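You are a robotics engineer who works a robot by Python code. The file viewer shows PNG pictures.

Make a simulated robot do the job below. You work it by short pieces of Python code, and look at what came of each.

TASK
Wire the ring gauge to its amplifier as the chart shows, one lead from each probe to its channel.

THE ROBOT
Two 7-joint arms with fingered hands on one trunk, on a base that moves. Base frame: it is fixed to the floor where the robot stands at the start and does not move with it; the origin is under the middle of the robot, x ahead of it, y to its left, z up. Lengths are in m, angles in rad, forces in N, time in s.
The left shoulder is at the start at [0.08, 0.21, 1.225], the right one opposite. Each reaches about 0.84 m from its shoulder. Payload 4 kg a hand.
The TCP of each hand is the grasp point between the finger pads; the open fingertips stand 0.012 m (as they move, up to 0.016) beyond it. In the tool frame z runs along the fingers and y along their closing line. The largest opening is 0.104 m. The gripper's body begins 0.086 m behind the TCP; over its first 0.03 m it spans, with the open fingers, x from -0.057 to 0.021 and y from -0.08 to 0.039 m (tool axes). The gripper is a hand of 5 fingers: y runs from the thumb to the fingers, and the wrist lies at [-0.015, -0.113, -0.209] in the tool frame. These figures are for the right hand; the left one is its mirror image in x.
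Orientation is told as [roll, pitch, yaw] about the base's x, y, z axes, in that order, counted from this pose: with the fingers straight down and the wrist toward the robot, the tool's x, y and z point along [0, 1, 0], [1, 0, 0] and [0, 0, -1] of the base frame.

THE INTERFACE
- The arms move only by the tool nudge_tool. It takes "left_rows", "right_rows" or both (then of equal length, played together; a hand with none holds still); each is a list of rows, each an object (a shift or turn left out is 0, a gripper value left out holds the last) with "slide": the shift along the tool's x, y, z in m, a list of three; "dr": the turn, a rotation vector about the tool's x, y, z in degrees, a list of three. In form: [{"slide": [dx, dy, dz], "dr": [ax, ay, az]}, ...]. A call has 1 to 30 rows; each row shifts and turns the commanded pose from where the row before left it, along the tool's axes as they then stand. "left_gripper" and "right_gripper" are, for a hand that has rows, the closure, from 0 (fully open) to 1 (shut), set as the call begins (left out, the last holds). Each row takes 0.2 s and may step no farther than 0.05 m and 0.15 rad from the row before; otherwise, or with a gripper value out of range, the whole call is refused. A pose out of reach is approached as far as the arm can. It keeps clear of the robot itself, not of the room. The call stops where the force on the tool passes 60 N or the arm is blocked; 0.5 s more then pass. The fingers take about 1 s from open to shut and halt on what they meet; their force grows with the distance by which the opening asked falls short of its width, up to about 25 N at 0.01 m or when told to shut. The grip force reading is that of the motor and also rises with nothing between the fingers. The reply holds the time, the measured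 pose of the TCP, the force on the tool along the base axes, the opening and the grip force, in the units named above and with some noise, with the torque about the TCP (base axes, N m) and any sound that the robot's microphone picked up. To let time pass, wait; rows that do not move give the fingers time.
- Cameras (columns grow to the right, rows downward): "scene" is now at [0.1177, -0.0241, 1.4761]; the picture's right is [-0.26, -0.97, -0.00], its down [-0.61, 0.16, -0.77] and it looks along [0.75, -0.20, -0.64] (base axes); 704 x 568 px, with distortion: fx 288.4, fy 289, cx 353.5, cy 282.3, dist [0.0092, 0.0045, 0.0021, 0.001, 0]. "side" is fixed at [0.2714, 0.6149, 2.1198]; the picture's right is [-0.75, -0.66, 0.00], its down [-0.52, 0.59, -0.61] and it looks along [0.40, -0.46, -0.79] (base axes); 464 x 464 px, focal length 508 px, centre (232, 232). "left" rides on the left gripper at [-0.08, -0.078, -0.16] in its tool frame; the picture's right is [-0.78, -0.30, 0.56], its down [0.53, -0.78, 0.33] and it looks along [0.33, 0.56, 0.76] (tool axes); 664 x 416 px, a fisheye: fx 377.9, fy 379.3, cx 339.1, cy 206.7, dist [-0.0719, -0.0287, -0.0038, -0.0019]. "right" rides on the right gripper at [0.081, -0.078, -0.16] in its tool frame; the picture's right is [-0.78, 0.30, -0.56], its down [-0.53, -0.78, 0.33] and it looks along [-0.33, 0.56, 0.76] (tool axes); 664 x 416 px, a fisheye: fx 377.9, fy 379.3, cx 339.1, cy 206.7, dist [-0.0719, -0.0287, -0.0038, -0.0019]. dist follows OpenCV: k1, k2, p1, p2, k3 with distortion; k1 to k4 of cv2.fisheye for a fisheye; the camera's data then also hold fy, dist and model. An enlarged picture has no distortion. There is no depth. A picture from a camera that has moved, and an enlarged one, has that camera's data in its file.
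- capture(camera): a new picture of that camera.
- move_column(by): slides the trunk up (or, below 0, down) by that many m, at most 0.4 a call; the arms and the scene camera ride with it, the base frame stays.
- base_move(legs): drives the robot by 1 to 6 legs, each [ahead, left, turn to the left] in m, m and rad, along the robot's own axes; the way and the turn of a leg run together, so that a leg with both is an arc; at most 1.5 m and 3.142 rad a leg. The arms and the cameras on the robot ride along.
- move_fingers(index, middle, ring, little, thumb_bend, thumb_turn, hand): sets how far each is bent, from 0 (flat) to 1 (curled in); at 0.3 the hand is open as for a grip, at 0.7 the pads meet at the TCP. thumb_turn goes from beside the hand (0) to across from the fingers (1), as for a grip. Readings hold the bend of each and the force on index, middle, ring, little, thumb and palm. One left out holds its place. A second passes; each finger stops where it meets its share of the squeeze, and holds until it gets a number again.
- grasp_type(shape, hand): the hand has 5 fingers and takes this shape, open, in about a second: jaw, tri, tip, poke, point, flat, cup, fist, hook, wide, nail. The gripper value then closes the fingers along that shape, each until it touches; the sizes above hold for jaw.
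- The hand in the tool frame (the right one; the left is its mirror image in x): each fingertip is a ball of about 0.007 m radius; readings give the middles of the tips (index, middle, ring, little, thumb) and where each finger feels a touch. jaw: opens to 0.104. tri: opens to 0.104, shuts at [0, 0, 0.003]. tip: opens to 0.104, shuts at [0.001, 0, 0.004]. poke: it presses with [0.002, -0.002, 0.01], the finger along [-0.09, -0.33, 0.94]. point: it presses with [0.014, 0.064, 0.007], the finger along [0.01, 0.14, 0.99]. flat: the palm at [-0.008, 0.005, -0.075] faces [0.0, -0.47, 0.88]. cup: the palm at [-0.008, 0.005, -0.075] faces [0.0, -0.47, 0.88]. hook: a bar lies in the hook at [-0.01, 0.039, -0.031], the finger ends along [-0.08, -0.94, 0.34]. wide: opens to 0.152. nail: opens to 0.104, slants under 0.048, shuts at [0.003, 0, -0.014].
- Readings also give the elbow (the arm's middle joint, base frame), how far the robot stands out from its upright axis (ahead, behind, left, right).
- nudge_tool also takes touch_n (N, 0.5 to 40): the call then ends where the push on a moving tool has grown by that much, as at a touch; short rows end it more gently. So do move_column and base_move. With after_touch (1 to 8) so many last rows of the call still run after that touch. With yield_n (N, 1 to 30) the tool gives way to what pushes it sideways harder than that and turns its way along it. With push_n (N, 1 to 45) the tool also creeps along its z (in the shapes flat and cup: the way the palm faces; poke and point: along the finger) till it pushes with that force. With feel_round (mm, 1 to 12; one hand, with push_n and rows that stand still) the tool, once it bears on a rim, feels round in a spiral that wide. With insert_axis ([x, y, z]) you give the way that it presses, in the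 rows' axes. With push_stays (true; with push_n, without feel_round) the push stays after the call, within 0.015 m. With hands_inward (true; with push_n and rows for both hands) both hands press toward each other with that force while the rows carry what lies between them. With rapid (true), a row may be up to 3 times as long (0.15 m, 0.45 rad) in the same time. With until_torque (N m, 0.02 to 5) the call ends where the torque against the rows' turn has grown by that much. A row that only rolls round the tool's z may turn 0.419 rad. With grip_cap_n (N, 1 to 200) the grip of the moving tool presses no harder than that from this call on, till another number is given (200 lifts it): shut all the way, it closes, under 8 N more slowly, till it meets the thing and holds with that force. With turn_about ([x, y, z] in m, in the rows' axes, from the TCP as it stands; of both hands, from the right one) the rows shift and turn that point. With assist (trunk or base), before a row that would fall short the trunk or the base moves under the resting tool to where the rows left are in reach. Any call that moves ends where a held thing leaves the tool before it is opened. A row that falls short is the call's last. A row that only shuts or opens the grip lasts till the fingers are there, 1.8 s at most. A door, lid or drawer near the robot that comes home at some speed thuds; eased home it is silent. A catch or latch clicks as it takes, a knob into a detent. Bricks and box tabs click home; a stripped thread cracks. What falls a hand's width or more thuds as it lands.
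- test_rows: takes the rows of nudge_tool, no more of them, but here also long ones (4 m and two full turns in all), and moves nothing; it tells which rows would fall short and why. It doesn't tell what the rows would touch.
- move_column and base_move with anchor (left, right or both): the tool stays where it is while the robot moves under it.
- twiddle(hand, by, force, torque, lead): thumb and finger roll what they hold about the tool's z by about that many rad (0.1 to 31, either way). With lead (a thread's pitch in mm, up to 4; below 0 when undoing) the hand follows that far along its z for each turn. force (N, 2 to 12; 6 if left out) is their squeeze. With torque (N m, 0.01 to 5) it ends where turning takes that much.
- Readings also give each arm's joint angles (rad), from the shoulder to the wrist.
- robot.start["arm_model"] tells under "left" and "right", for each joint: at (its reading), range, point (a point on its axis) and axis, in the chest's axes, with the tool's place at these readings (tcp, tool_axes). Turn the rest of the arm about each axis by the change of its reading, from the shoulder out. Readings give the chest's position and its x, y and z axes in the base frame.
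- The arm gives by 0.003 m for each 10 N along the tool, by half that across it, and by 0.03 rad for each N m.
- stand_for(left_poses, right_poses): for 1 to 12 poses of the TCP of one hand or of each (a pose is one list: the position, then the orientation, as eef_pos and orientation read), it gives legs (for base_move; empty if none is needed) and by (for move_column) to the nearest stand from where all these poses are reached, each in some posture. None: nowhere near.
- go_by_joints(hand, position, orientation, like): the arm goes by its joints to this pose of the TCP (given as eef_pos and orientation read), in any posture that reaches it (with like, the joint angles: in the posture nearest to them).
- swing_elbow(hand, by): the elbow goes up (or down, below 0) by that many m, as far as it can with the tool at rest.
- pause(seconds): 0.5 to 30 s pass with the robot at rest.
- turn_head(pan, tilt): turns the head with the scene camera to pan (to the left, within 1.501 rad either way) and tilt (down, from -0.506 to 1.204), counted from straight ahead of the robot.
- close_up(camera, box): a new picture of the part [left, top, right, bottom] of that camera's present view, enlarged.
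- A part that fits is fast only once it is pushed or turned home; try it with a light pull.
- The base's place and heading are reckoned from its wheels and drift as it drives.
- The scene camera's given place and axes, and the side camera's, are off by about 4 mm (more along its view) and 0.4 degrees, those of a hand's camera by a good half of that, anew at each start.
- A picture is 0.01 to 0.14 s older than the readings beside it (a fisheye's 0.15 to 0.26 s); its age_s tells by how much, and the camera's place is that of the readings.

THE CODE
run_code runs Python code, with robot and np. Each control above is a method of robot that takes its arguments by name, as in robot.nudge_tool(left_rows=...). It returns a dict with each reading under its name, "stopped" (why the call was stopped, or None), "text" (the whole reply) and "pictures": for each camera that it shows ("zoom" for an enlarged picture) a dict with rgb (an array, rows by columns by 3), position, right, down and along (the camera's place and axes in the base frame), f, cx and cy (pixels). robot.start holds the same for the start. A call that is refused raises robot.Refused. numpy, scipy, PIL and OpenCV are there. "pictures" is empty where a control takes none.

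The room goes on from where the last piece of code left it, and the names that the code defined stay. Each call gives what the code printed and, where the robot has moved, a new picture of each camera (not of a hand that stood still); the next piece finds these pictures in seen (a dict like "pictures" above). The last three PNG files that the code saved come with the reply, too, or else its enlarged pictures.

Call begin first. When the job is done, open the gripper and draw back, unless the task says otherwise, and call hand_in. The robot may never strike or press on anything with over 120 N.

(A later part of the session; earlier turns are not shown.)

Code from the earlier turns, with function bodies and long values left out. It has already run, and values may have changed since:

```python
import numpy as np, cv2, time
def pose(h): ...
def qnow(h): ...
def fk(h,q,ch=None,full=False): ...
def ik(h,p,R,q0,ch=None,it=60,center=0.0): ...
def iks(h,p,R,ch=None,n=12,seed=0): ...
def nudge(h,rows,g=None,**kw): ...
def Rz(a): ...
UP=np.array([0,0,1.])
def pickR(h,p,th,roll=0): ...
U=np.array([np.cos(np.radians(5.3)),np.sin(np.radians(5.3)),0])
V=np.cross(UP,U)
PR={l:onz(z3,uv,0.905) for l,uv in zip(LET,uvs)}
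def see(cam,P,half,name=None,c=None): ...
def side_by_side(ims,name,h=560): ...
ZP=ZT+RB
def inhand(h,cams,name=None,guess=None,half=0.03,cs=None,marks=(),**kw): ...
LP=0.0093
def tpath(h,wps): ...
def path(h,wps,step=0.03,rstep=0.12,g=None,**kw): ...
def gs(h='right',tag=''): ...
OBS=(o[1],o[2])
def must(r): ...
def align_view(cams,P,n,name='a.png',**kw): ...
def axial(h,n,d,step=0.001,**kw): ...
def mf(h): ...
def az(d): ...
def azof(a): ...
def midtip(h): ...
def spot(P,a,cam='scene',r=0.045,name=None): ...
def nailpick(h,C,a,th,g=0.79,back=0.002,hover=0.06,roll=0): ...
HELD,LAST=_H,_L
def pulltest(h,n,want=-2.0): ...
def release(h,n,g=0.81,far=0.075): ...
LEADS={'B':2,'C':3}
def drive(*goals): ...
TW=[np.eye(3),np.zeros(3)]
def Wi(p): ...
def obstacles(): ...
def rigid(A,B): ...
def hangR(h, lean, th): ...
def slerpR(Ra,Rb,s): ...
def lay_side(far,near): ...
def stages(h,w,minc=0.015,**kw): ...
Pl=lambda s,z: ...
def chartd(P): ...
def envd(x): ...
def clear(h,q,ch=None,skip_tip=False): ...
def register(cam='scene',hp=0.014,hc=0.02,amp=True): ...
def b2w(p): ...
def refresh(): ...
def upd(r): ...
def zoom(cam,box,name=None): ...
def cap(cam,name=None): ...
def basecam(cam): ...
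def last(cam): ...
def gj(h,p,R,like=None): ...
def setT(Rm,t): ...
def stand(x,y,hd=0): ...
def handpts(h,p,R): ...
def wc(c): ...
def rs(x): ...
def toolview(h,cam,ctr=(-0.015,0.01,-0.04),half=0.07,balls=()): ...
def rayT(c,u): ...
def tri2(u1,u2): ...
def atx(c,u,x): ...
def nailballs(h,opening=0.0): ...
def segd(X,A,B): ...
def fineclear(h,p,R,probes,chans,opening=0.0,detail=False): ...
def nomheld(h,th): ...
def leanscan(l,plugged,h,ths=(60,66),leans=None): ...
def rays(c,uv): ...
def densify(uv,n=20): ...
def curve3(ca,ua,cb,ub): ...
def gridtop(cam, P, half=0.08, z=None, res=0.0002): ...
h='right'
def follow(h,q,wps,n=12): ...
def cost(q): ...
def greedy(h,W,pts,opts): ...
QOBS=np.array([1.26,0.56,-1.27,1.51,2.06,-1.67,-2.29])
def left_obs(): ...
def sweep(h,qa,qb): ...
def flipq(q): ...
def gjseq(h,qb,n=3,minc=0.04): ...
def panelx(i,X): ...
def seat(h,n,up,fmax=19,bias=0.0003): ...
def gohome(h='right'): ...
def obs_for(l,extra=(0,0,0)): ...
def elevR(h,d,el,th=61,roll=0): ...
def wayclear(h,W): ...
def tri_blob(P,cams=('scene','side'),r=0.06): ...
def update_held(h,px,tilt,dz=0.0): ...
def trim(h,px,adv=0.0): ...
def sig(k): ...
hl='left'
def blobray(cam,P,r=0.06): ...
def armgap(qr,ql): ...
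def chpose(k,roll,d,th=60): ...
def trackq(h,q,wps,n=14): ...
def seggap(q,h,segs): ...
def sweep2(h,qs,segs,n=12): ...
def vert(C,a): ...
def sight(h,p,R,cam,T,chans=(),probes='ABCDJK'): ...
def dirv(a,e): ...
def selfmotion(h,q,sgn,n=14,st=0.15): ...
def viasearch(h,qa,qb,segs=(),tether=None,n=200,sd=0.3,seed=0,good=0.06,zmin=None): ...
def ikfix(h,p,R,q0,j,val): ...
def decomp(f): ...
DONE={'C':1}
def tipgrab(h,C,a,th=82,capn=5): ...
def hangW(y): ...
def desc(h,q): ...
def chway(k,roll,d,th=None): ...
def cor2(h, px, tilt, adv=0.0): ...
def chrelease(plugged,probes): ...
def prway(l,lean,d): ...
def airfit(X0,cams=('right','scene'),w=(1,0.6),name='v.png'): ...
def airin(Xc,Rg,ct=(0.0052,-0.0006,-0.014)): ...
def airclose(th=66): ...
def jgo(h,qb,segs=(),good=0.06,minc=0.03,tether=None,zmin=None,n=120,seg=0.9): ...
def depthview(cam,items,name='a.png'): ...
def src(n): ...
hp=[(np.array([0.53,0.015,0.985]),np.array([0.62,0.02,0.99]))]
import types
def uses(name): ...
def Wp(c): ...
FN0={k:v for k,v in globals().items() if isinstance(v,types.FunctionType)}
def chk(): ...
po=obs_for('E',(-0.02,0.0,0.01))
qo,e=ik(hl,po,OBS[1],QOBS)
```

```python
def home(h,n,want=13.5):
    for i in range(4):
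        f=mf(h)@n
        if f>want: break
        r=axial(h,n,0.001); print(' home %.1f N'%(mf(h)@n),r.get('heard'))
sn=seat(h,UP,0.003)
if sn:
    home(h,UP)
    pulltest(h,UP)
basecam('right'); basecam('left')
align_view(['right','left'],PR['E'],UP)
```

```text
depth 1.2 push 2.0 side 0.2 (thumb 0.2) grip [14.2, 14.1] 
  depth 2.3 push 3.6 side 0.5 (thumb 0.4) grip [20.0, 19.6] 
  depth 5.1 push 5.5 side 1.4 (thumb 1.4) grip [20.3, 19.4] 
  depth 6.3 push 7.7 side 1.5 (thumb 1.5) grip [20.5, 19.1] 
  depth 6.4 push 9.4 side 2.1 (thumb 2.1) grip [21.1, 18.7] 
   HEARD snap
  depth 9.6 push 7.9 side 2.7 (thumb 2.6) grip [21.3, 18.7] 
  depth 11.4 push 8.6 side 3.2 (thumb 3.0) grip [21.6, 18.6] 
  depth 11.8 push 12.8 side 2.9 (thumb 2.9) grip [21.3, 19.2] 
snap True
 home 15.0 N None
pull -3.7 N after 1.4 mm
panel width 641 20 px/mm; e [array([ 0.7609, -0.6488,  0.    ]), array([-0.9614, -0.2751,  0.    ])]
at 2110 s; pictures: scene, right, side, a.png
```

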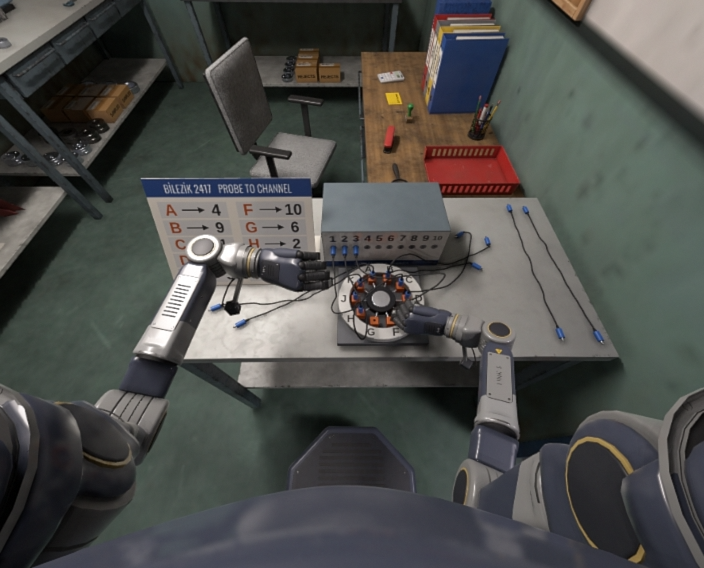

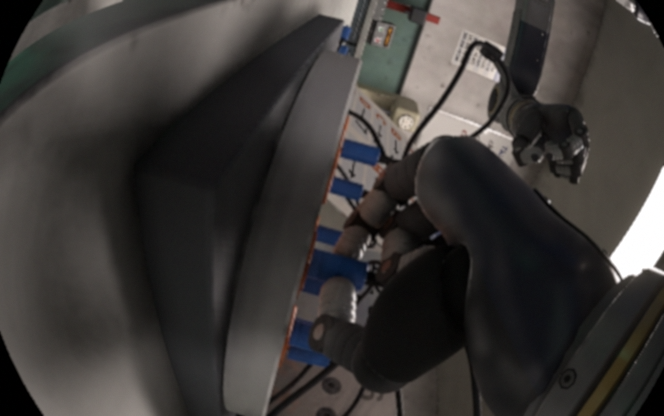

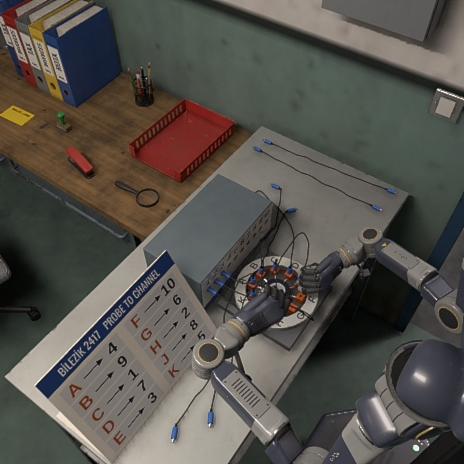

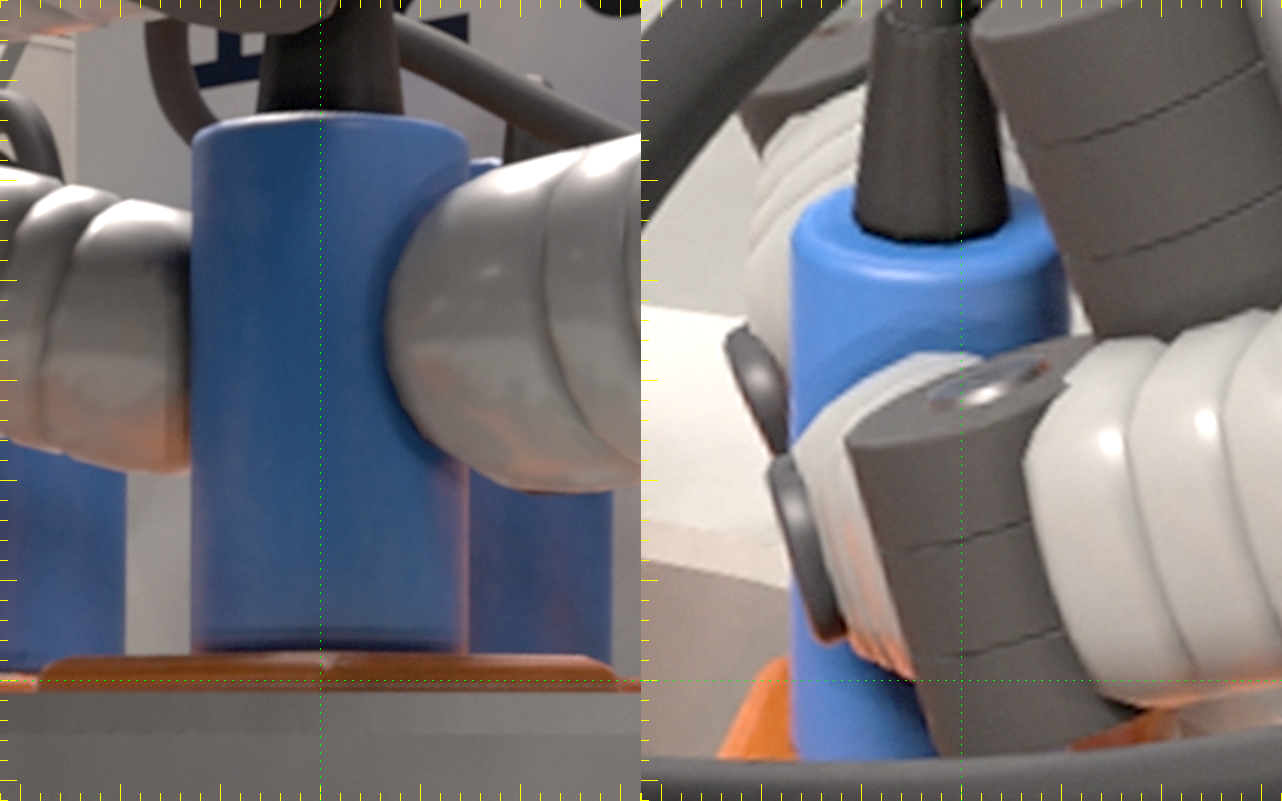

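```python
release(h,UP); DONE['E']=3; LEADS['E']=6
p,R=pose(hl); must(path(hl,[(p+UP*0.12+V*0.15-U*0.03,R)],step=0.03))
basecam('scene'); basecam('side'); Pq=np.array([0.69,-0.05,0.95])
side_by_side([see('scene',Pq,0.22)['rgb'],see('side',Pq,0.22)['rgb']],'a.png',h=640)
```

```text
right at [ 0.5879 -0.1207  1.0005] err mm 3.0 F [0.28 0.23 0.1 ] gap 0.0196 q [ 0.26 -0.18  0.27  1.74 -1.79  1.6   0.35] stop: None
left at [0.5586 0.2314 1.2057] err mm 1.1 F [ 0.16 -0.69  0.3 ] gap 0.0053 q [ 1.19  0.77 -0.96  1.5   2.26 -1.83 -2.05] stop: None
at 2121 s; pictures: scene, right, left, side, a.png
```

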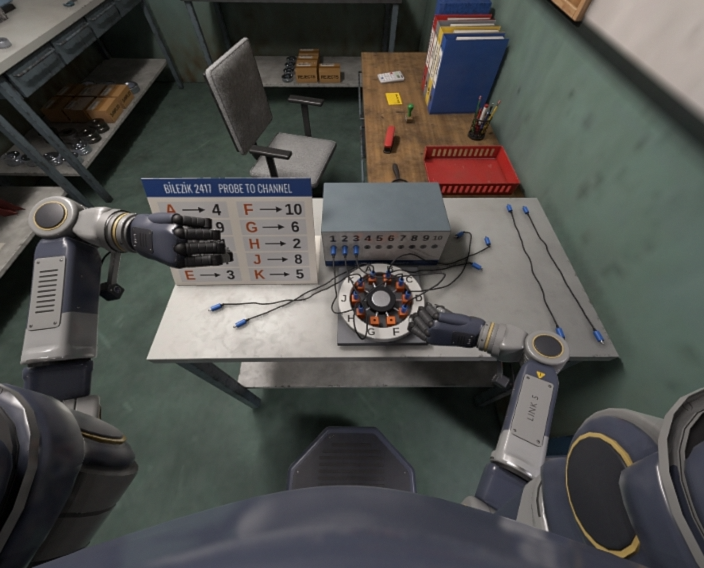

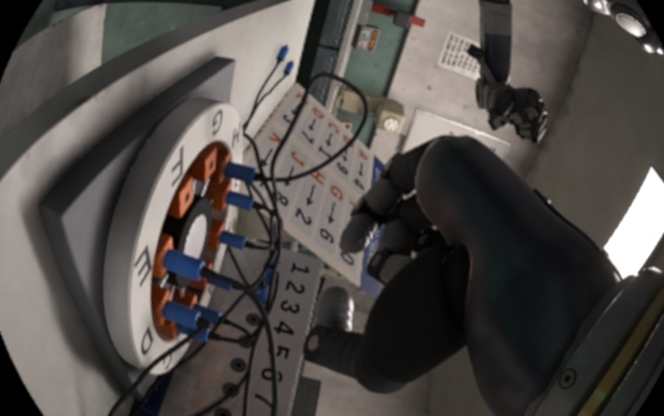

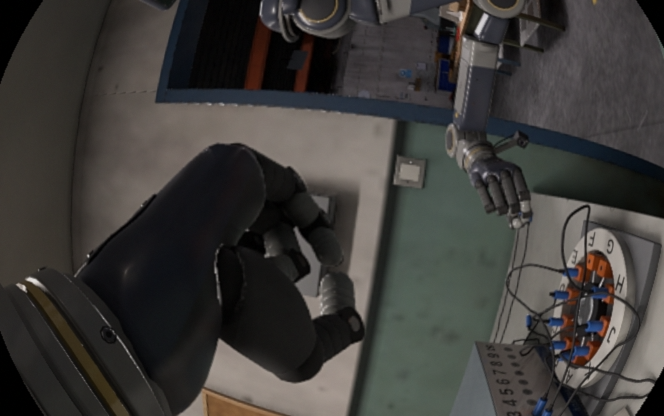

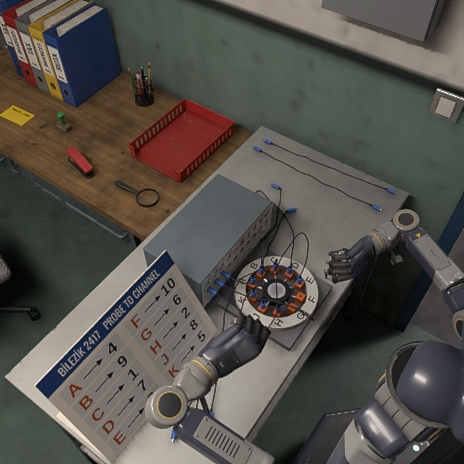

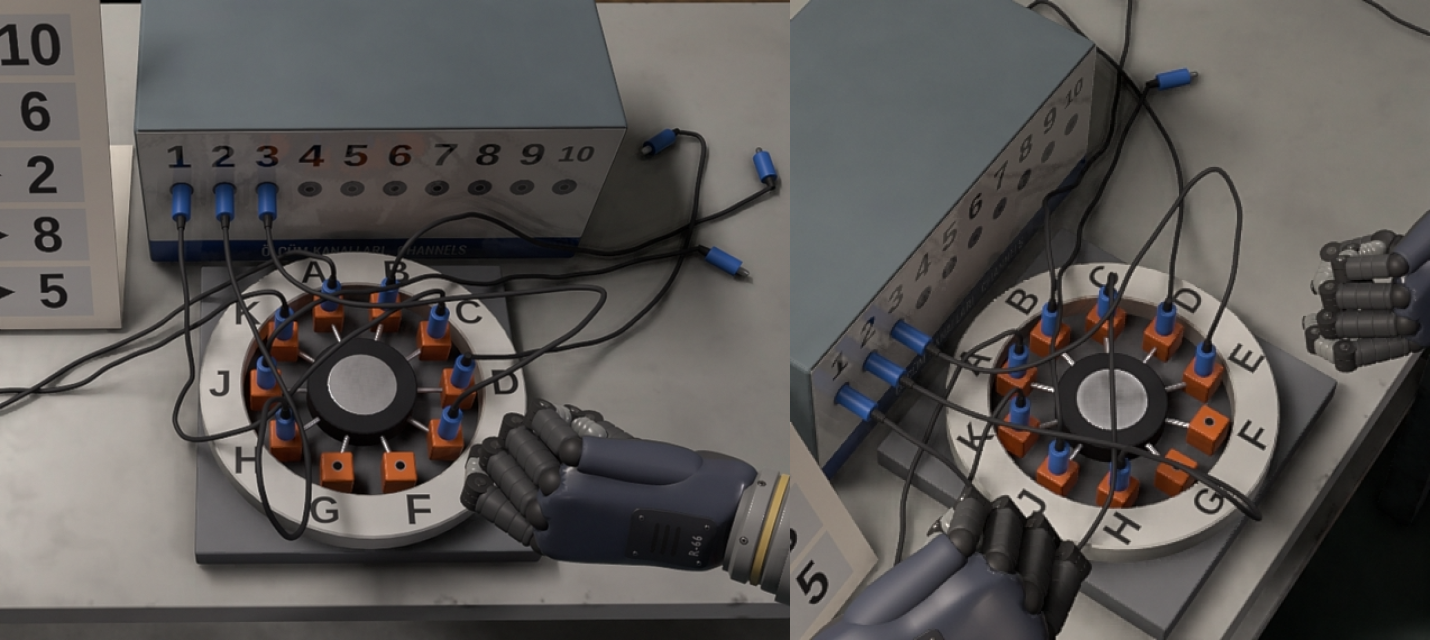

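```python
chk()
Ca,aa=spot(np.array([0.56,0.31,ZP]),az(135),'scene',r=0.06,name='a.png')
Ck,ak=spot(np.array([0.61,0.41,ZP]),az(115),'scene',r=0.05,name='b.png')
print(Ca,azof(aa),Ck,azof(ak))
for th in (63,70,75):
    HELD[h]=nomheld(h,th)
    for k,ch_ in ((4,[1,2,3]),(5,[1,2,3,4])):
        for ro in (20,25,30,38):
            p_,R_=chway(k,ro,-LP); q,e=ik(h,p_,R_,np.array([0.11,0.83,-1.25,1.2,0.42,-1.5,2.7]))
            print(th,k,ro,fineclear(h,p_,R_,'ABCDEHJK',ch_,0.0,True)[:3],np.round(q,2),'%.0e'%e)
```

```text
spot [0.5754 0.3433 0.8575] az 129 [(160, 0.84)] others []
spot [0.6171 0.4276 0.8575] az 124 [(203, 0.86)] others [array([0.574, 0.344, 0.858])]
[0.5754 0.3433 0.8575] 128.858433040996 [0.6171 0.4276 0.8575] 123.86128342052008
63 4 20 [(0.0038, 3, 4), (0.0039, 'A', 3), (0.0068, 'amp', 0)] [-0.01  0.95 -1.23  0.86  0.38 -1.4   2.7 ] 5e-06
63 4 25 [(0.0026, 'A', 3), (0.006, 3, 4), (0.0068, 'amp', 0)] [ 0.05  0.92 -1.21  0.92  0.4  -1.36  2.68] 2e-06
63 4 30 [(0.0012, 'A', 3), (0.0068, 'amp', 0), (0.0082, 3, 4)] [ 0.1   0.9  -1.19  0.96  0.43 -1.31  2.66] 2e-06
63 4 38 [(-0.001, 'A', 3), (0.0068, 'amp', 0), (0.0116, 3, 4)] [ 0.18  0.85 -1.15  1.02  0.49 -1.23  2.62] 4e-06
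63 5 20 [(0.0033, 4, 4), (0.0066, 'B', 3), (0.0066, 'amp', 0)] [ 0.1   0.92 -1.25  0.94  0.36 -1.4   2.66] 3e-06
63 5 25 [(0.0054, 'B', 3), (0.0055, 4, 4), (0.0066, 'amp', 0)] [ 0.15  0.9  -1.23  0.99  0.39 -1.35  2.64] 2e-06
63 5 30 [(0.0043, 'B', 3), (0.0066, 'amp', 0), (0.0077, 4, 4)] [ 0.2   0.87 -1.21  1.02  0.42 -1.31  2.61] 2e-06
63 5 38 [(0.0028, 'B', 3), (0.0066, 'amp', 0), (0.0111, 4, 4)] [ 0.28  0.84 -1.17  1.06  0.49 -1.23  2.56] 7e-06
70 4 20 [(0.0045, 3, 4), (0.0064, 'amp', 0), (0.0108, 'A', 3)] [-0.04  1.   -1.2   0.78  0.49 -1.42  2.56] 1e-05
70 4 25 [(0.0064, 'amp', 0), (0.0067, 3, 4), (0.0094, 'A', 3)] [ 0.02  0.97 -1.18  0.84  0.51 -1.38  2.54] 6e-06
70 4 30 [(0.0064, 'amp', 0), (0.008, 'A', 3), (0.0088, 3, 4)] [ 0.07  0.95 -1.15  0.88  0.55 -1.34  2.52] 5e-06
70 4 38 [(0.0056, 'A', 3), (0.0064, 'amp', 0), (0.0122, 3, 4)] [ 0.15  0.91 -1.12  0.94  0.61 -1.27  2.46] 1e-05
70 5 20 [(0.004, 4, 4), (0.0062, 'amp', 0), (0.0116, 'B', 3)] [ 0.07  0.97 -1.22  0.86  0.47 -1.43  2.52] 7e-06
70 5 25 [(0.0062, 4, 4), (0.0062, 'amp', 0), (0.0099, 'B', 3)] [ 0.12  0.95 -1.19  0.9   0.5  -1.39  2.5 ] 6e-06
70 5 30 [(0.0062, 'amp', 0), (0.0082, 'B', 3), (0.0083, 4, 4)] [ 0.17  0.93 -1.17  0.94  0.54 -1.34  2.47] 7e-06
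70 5 38 [(0.0054, 'B', 3), (0.0062, 'amp', 0), (0.0116, 4, 4)] [ 0.25  0.89 -1.14  0.98  0.62 -1.27  2.41] 2e-05
75 4 20 [(0.0048, 3, 4), (0.0061, 'amp', 0), (0.0157, 'A', 3)] [-0.07  1.03 -1.18  0.7   0.56 -1.44  2.46] 2e-05
75 4 25 [(0.0061, 'amp', 0), (0.007, 3, 4), (0.0143, 'A', 3)] [-0.01  1.01 -1.16  0.76  0.59 -1.4   2.44] 2e-05
75 4 30 [(0.0061, 'amp', 0), (0.0092, 3, 4), (0.0128, 'A', 3)] [ 0.05  0.99 -1.13  0.81  0.63 -1.36  2.41] 1e-05
75 4 38 [(0.0061, 'amp', 0), (0.0104, 'A', 3), (0.0125, 3, 4)] [ 0.13  0.95 -1.1   0.86  0.69 -1.3   2.36] 2e-05
75 5 20 [(0.0044, 4, 4), (0.0059, 'amp', 0), (0.0157, 'B', 3)] [ 0.04  1.01 -1.2   0.78  0.55 -1.45  2.42] 2e-05
75 5 25 [(0.0059, 'amp', 0), (0.0065, 4, 4), (0.0138, 'B', 3)] [ 0.09  0.99 -1.17  0.83  0.58 -1.41  2.4 ] 1e-05
75 5 30 [(0.0059, 'amp', 0), (0.0087, 4, 4), (0.0119, 'B', 3)] [ 0.14  0.96 -1.15  0.87  0.62 -1.37  2.37] 2e-05
75 5 38 [(0.0059, 'amp', 0), (0.0087, 'B', 3), (0.0119, 4, 4)] [ 0.22  0.93 -1.12  0.91  0.7  -1.3   2.31] 4e-05
at 2121 s; pictures: a.png, b.png
```

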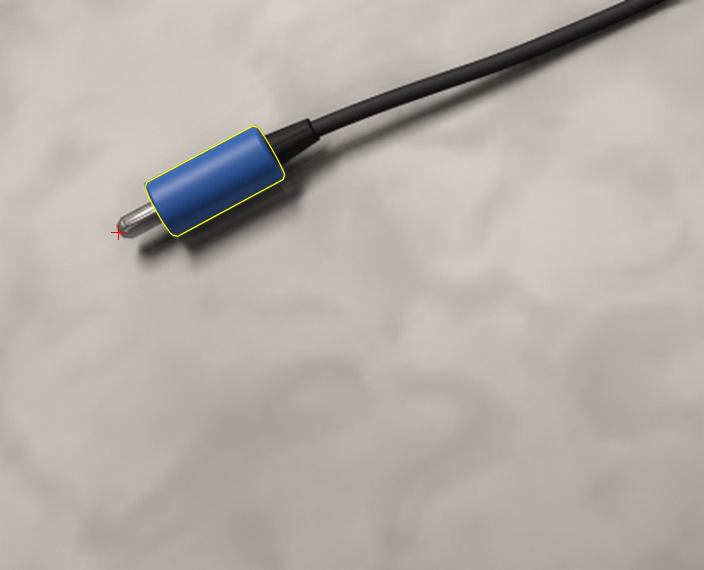

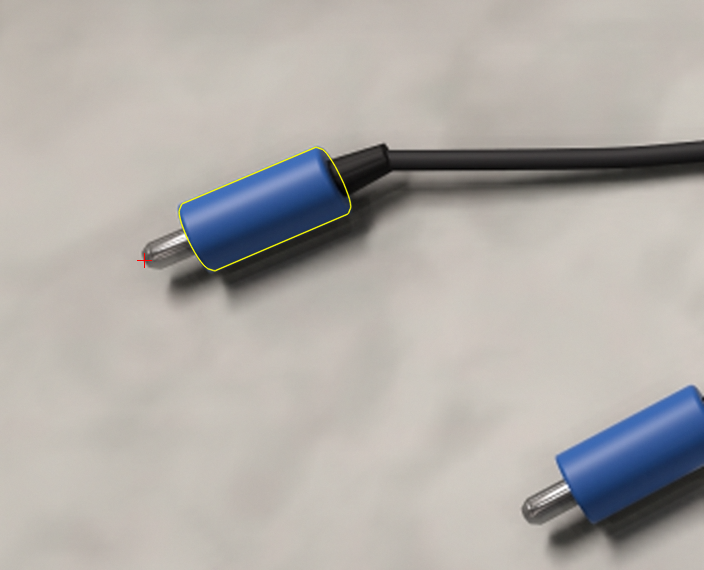

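```python
p,R=pose(hl)
Wl=[(np.array([0.47,0.42,1.2]),Rz(30)@R),(np.array([0.44,0.58,1.17]),Rz(60)@R)]
print(tpath(hl,Wl))
p,R=pose(h); Wr=[(np.array([0.55,-0.13,1.12]),R)]; print(tpath(h,Wr))
must(path(h,Wr,step=0.03)); must(path(hl,Wl,step=0.03))
r=upd(robot.base_move(legs=[[0.07,0,0]])); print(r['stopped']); register()
HELD[h]=nomheld(h,73)
Rp=pickR(h,aa,70); pp=Ca-Rp@midtip(h)
for q in iks(h,pp+UP*0.06,Rp,n=16): print(np.round(q[0] if isinstance(q,tuple) else q,2))
src('trackq')
```

```text
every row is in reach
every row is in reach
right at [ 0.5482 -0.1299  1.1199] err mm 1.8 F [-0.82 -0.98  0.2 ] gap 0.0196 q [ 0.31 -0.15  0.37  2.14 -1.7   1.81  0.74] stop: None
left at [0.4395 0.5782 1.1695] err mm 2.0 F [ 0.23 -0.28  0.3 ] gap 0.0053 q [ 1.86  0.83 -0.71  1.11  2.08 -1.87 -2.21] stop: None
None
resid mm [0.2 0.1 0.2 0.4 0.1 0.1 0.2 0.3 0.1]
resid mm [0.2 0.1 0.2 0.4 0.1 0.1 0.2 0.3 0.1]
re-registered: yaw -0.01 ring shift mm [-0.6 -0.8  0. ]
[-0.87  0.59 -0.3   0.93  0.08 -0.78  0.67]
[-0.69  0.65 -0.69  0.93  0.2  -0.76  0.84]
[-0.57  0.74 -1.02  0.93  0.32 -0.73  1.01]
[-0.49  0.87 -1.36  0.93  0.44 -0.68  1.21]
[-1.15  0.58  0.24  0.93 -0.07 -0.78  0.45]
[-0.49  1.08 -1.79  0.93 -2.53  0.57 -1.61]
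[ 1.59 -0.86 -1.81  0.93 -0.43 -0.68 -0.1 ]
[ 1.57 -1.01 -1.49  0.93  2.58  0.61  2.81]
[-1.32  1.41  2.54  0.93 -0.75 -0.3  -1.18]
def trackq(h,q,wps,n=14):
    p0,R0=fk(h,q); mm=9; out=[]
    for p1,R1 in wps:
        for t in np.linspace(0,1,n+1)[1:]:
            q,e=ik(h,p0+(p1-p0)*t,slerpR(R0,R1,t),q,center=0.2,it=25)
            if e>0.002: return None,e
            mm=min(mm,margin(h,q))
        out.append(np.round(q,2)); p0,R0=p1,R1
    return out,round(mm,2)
at 2127 s; pictures: scene, right, left, side, 2926_zoom.png, 2927_zoom.png, 2928_zoom.png
```

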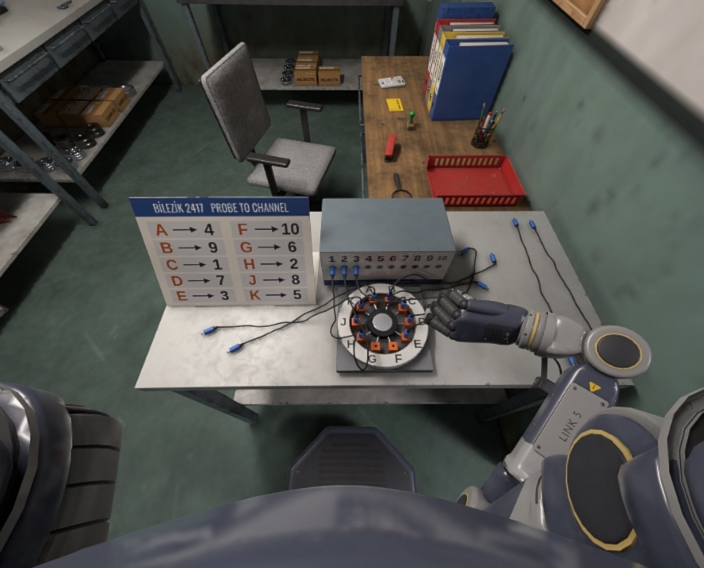

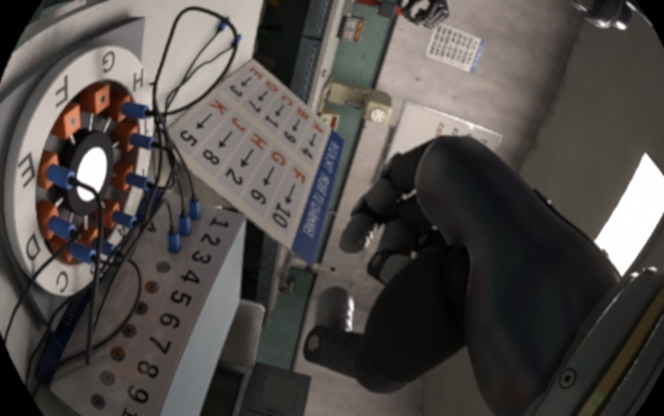

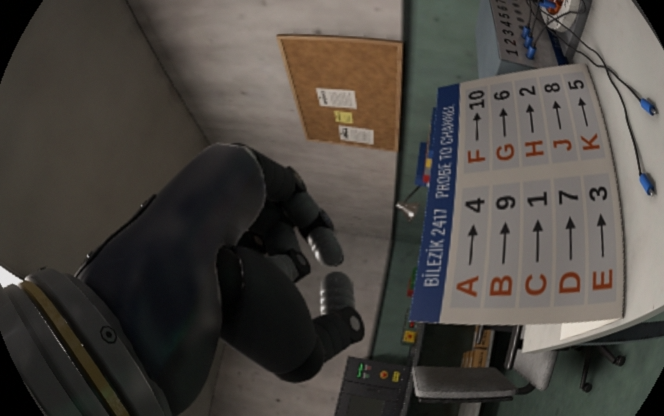

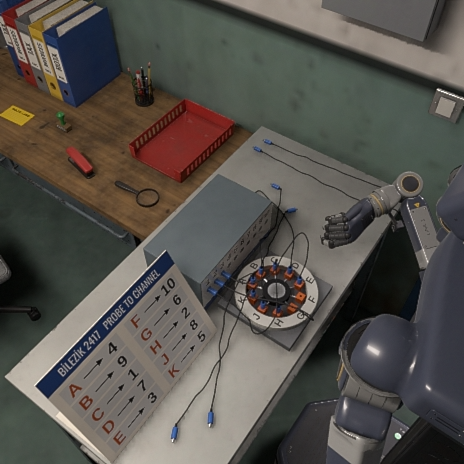

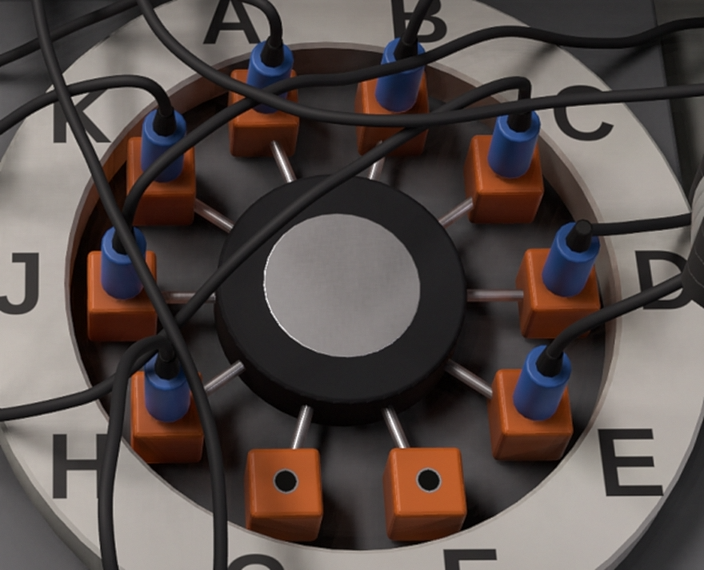

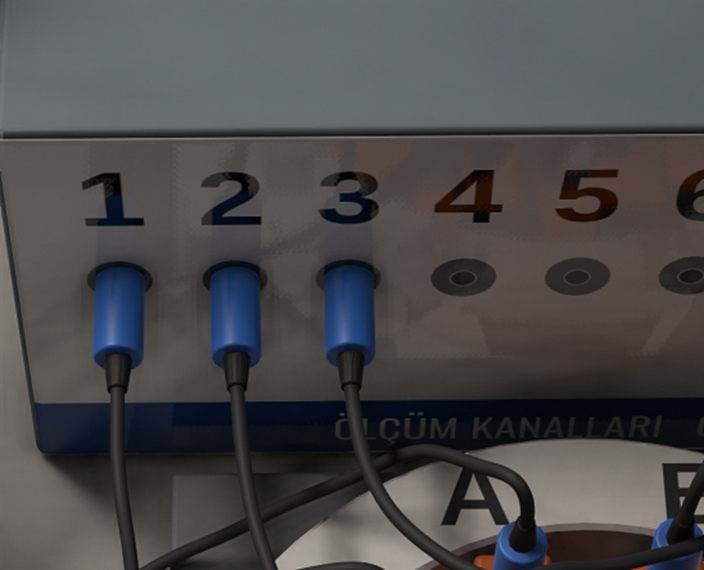

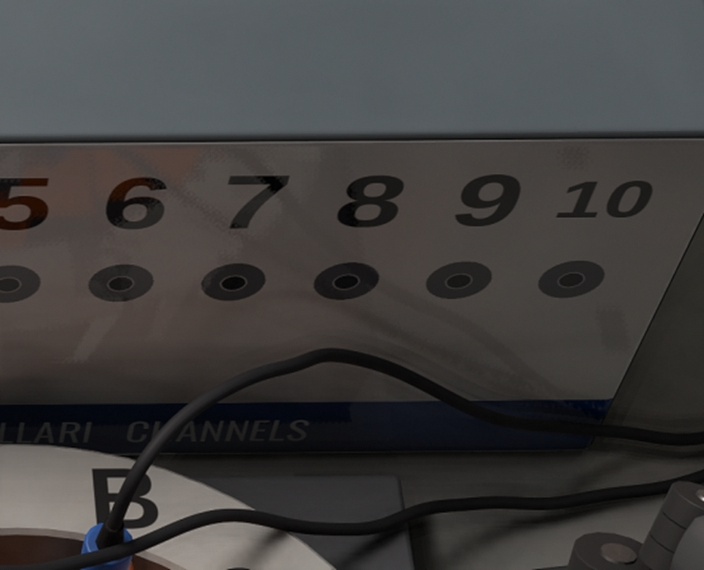

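```python
hp=[(np.array([0.53,0.015,0.985]),np.array([0.62,0.02,0.99])),(np.array([0.64,-0.11,0.97]),np.array([0.68,-0.2,1.02]))]
pq=np.array([0.58,0.24,1.06]); qb,e=ik(h,pq,Rp,np.array([-0.6,0.7,-0.9,1.2,0.25,-0.9,0.9])); print(qb,e,clear(h,qb))
print(sweep2(h,[qnow(h),qb],hp))
for t in np.linspace(0,1,6):
    q=qnow(h)+(qb-qnow(h))*t; print(np.round(q,2),np.round(fk(h,q)[0],3),clear(h,q))
p4,R4=chway(4,28,0.012)
print(trackq(h,qb,[(pp+UP*0.06,Rp),(pp,Rp),(pp+UP*0.08,Rp),(np.array([0.62,0.2,1.05]),pickR(h,az(70),70,10)),(p4+UP*0.1-U*0.05,R4),(p4,R4)]))
```

```text
[-0.2472  0.603  -0.8663  1.6599  0.346  -1.3176  0.7583] 2.9590192798873505e-05 (0.158, 'ring', 7)
[((0.115, 'chart', 3), np.float64(0.184), 0.127)]
[ 0.3  -0.14  0.37  2.14 -1.7   1.81  0.74] [ 0.617 -0.122  1.121] (0.215, 'ring', 0)
[ 0.19  0.    0.12  2.05 -1.29  1.19  0.74] [ 0.697 -0.058  1.284] (0.226, 'ring', 8)
[ 0.08  0.15 -0.13  1.95 -0.88  0.56  0.75] [ 0.752 -0.031  1.37 ] (0.203, 'table', 7)
[-0.03  0.3  -0.37  1.85 -0.47 -0.07  0.75] [0.803 0.058 1.33 ] (0.176, 'ring', 7)
[-0.14  0.45 -0.62  1.76 -0.06 -0.69  0.75] [0.749 0.199 1.201] (0.116, 'chart', 0)
[-0.25  0.6  -0.87  1.66  0.35 -1.32  0.76] [0.58 0.24 1.06] (0.158, 'ring', 7)
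([array([-0.61,  0.7 , -0.89,  0.93,  0.27, -0.74,  0.94]), array([-0.7 ,  0.69, -0.86,  0.69,  0.26, -0.54,  0.95]), array([-0.61,  0.69, -0.85,  0.99,  0.26, -0.81,  0.91]), array([-0.63,  0.58, -0.52,  1.57, -0.2 , -1.77,  1.62]), array([-0.99,  0.57,  0.66,  1.64, -0.61, -1.87,  1.84]), array([-1.14,  0.81,  1.29,  1.28, -0.93, -1.32,  1.7 ])], 0.12)
at 2127 s; pictures: none, as the robot has not moved
```

```python
pq0=np.array([0.60,0.06,1.16]); qb0,e=ik(h,pq0,Rp,qb); print(qb0,e,clear(h,qb0),sweep2(h,[qnow(h),qb0],hp))
must(gj(h,pq0,Rp,qb0))
Wq=[(pq,Rp),(pp+UP*0.06,Rp)]; print(tpath(h,Wq))
```

```text
[ 0.2073  0.5844 -0.6863  2.1339  0.6992 -1.7864  0.4861] 1.3317952275320225e-06 (0.168, 'ring', 7) [((0.166, 'ring', 7), np.float64(0.319), 0.127)]
right gj [0.6007 0.0613 1.1599] q [ 0.64  1.2  -1.38  2.14  1.07 -1.25  0.93] elbow [ 0.566 -0.36   1.243] stop None
every row is in reach
at 2133 s; pictures: scene, right, side
```

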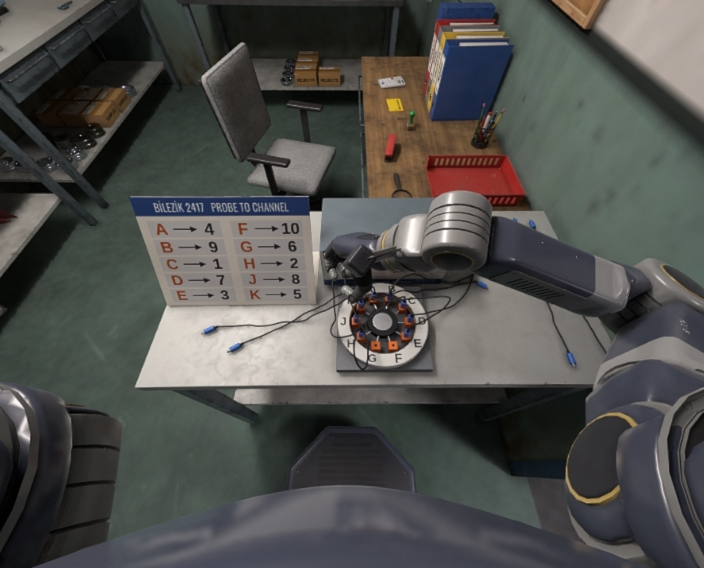

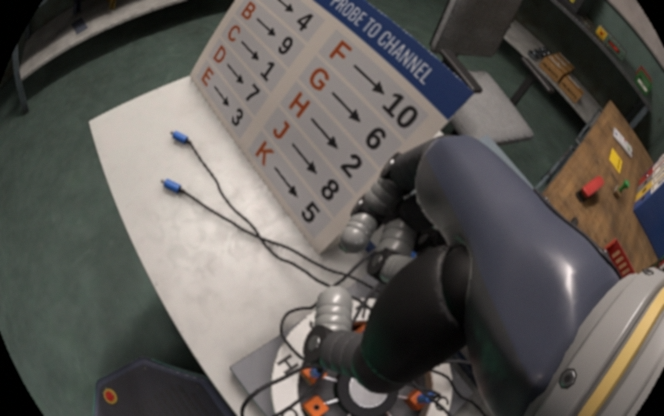

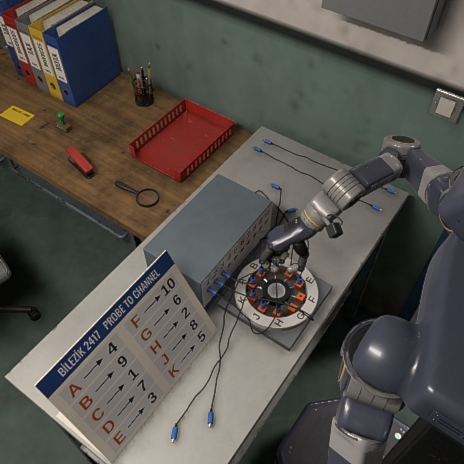

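```python
must(path(h,[(np.array([0.58,0.2,1.1]),Rp)],step=0.03))
basecam('scene'); basecam('side'); basecam('right')
side_by_side([see('side',np.array([0.68,0.16,0.88]),0.19)['rgb'],see('right',np.array([0.66,0.21,0.86]),0.06)['rgb']],'a.png',h=700)
q,e=ik(h,pp,Rp,qnow(h)); print(q,seggap(q,h,hp),clear(h,q,skip_tip=True))
```

```text
right at [0.5809 0.1984 1.1001] err mm 1.8 F [ 0.1   0.01 -0.2 ] gap 0.0196 q [ 0.13  1.12 -1.48  1.84  0.73 -1.18  1.21] stop: None
[-0.5875  0.8677 -1.4781  0.6966  0.4779 -0.4712  1.3127] 0.071 (0.013, 'table', 2)
at 2135 s; pictures: scene, right, side, a.png
```

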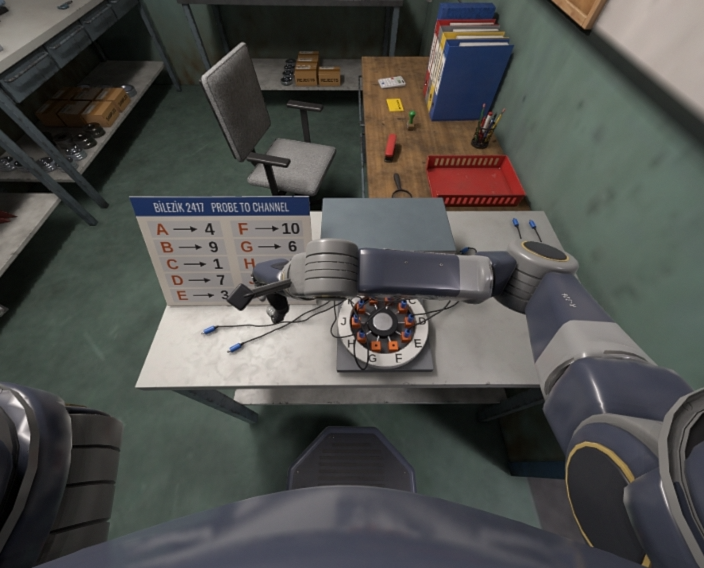

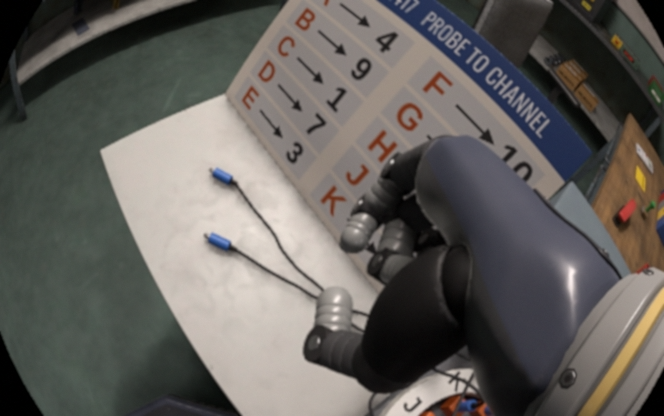

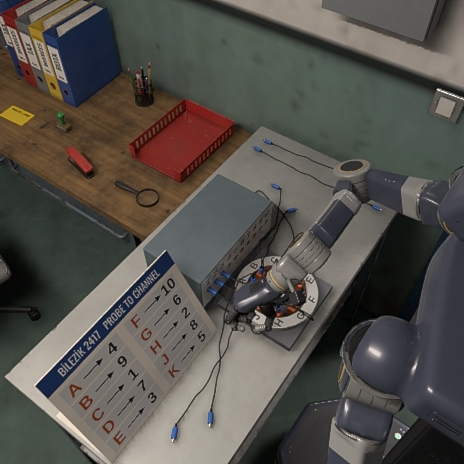

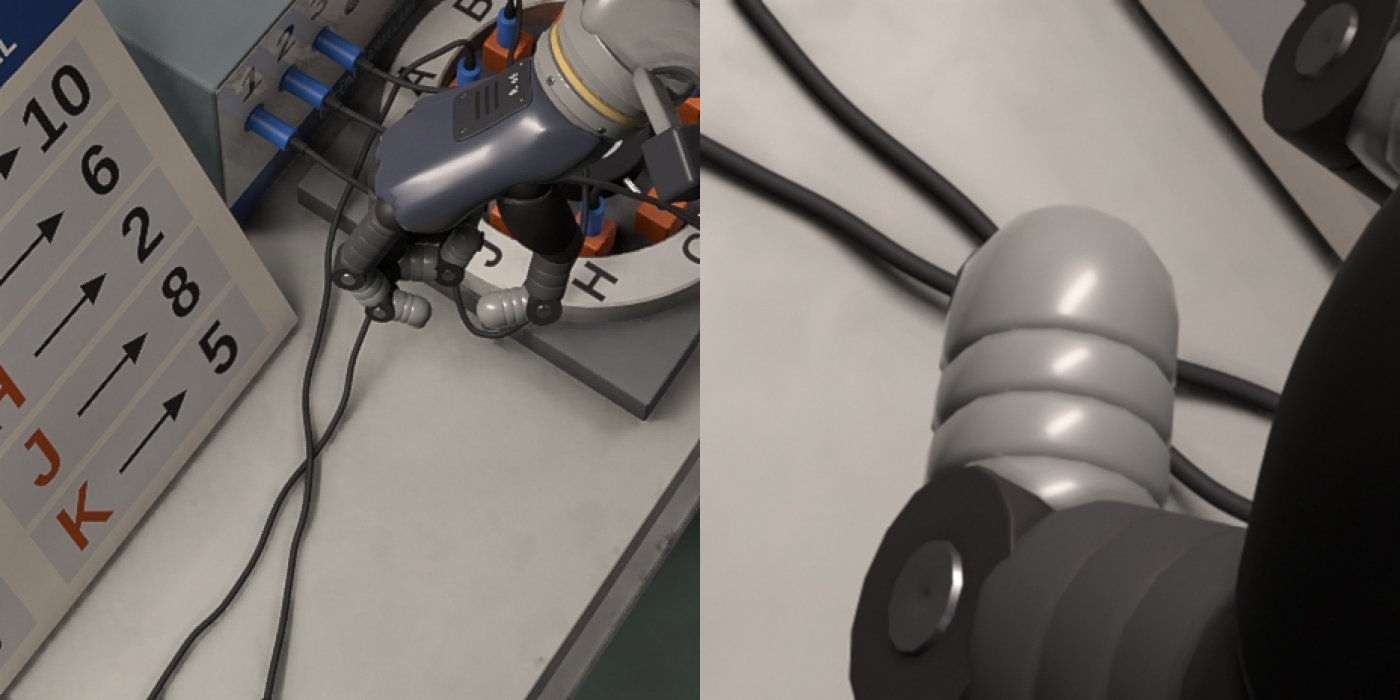

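```python
must(path(h,[(pp+UP*0.12,Rp)],step=0.03))
basecam('right'); Ca,aa=spot(Ca,aa,'right',r=0.04)
nailpick(h,Ca,aa,70,back=0.003)
basecam('right'); inhand(h,['right'],'v.png')
```

```text
right at [0.5725 0.3454 0.9632] err mm 0.6 F [-0.5  -0.05  0.1 ] gap 0.0196 q [-0.42  1.   -1.47  1.1   0.53 -0.8   1.29] stop: None
spot [0.5787 0.3412 0.8575] az 127 [(210, 0.4)] others []
right at [0.5766 0.3406 0.8574] err mm 1.9 F [-0.01  0.1   0.  ] gap 0.022 q [-0.55  0.86 -1.46  0.78  0.42 -0.55  1.35] stop: None
refine [0.5787 0.3413 0.8574] az 128 [(197, 0.67)] shift mm 0.1
landed tips z 0.8574 0.8597 [0.4, 0.0, 0.1, 0.1, 1.4, 0.1] touch
shut gap 0.0094 f [6.4, 0.0, 0.1, 0.1, 5.4, 0.1] tips [ 0.0045  0.0111 -0.0139] [ 0.0035 -0.014  -0.0157] touch [[0.0014, 0.0086, -0.0119], None, None, None, [0.0033, -0.0078, -0.0137]] 
lift gap 0.0089 f [5.2, 0.1, 0.0, 0.1, 5.2, 0.1] tips [ 0.0033  0.0116 -0.0139] [ 0.0035 -0.014  -0.0157] touch [[0.0036, 0.006, -0.014], None, None, None, [0.0031, -0.0085, -0.0139]] 
in hand [ 0.0028 -0.0009 -0.0103] [ 0.9402 -0.0327  0.339 ] theta 70.2 [(96, 0.96)] offs mm [array([0., 0., 0.])]
at 2146 s; pictures: scene, right, side, v.png
```

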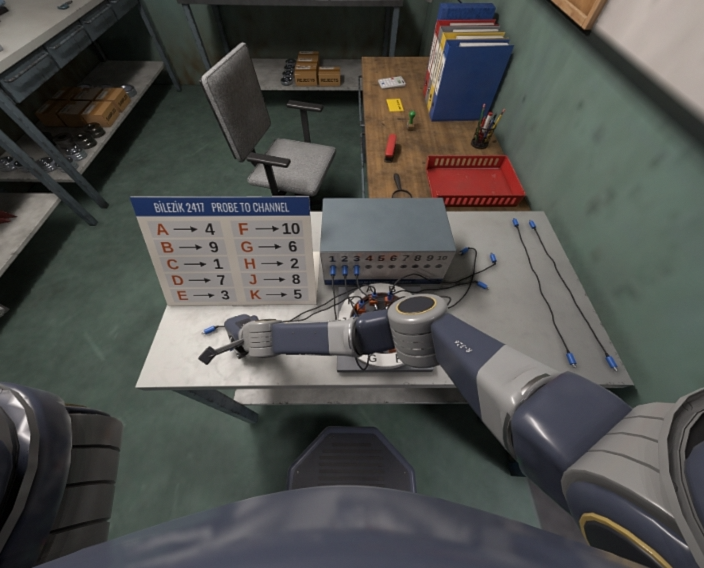

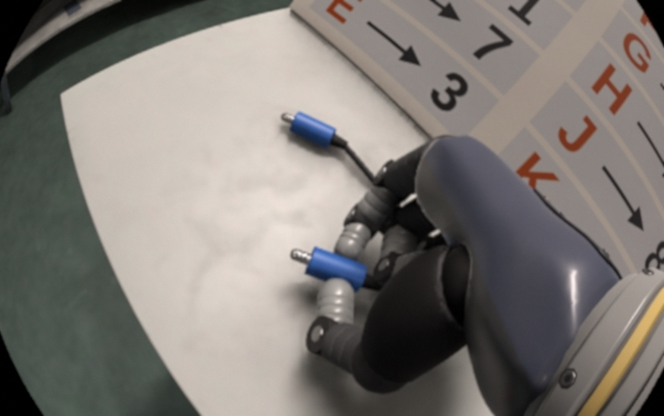

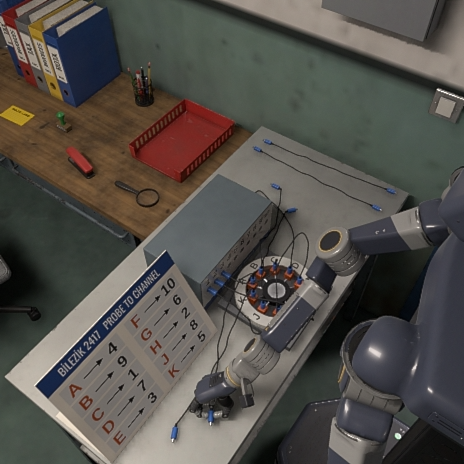

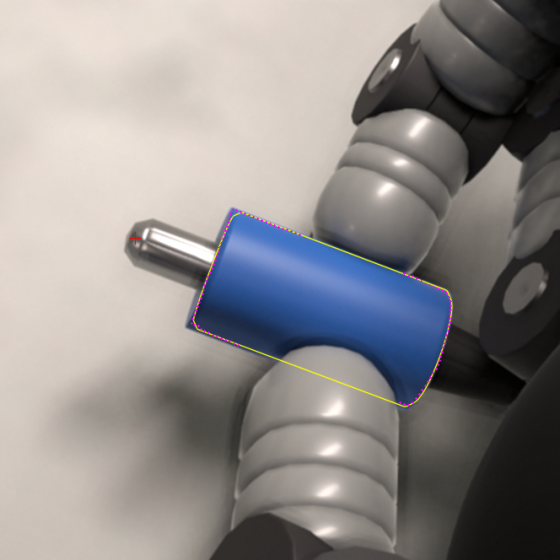

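```python
nudge(h,[{}]*3,g=1.0,grip_cap_n=14); gs(h)
p4,R4=chway(4,28,0.012)
Wq=[(np.array([0.595,0.29,0.94]),pickR(h,az(122),70)),(np.array([0.63,0.2,1.04]),pickR(h,az(85),70,5)),(np.array([0.69,0.09,1.075]),pickR(h,az(40),70,18)),(p4+UP*0.1-U*0.02,R4)]
print(tpath(h,Wq),wayclear(h,Wq))
must(path(h,Wq,step=0.02,touch_n=3)); gs(h)
basecam('scene'); basecam('side'); basecam('right'); inhand(h,['right'])
Pq=np.array([0.70,0.07,0.95])
side_by_side([see('scene',Pq,0.2)['rgb'],see('side',Pq,0.2)['rgb']],'a.png',h=640)
```

```text
gap 0.0074 f [6.3, 0.0, 0.0, 0.0, 6.1, 0.1] tips [ 0.0046  0.0102 -0.0129] [ 0.0035 -0.014  -0.0157] touch [[0.0038, 0.0061, -0.0131], None, None, None, [0.0024, -0.0082, -0.0135]] 
every row is in reach [(0.15, 'chart'), (0.19, 'amp'), (0.19, 'amp'), (0.13, 'amp')]
right at [0.7499 0.0113 1.0334] err mm 1.5 F [ 0.06 -0.7  -0.7 ] gap 0.0081 q [ 0.11  0.72 -0.89  1.55  0.25 -1.93  2.53] stop: None
 gap 0.0081 f [6.7, 0.0, 0.1, 0.0, 6.4, 0.1] tips [ 0.0036  0.01   -0.013 ] [ 0.0035 -0.014  -0.0157] touch [[0.0028, 0.0053, -0.013], None, None, None, [0.0028, -0.0074, -0.0135]] 
in hand [ 0.0061 -0.0014 -0.013 ] [0.9615 0.0146 0.2743] theta 74.1 [(95, 0.62)] offs mm [array([0., 0., 0.])]
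at 2166 s; pictures: scene, right, side, a.png
```

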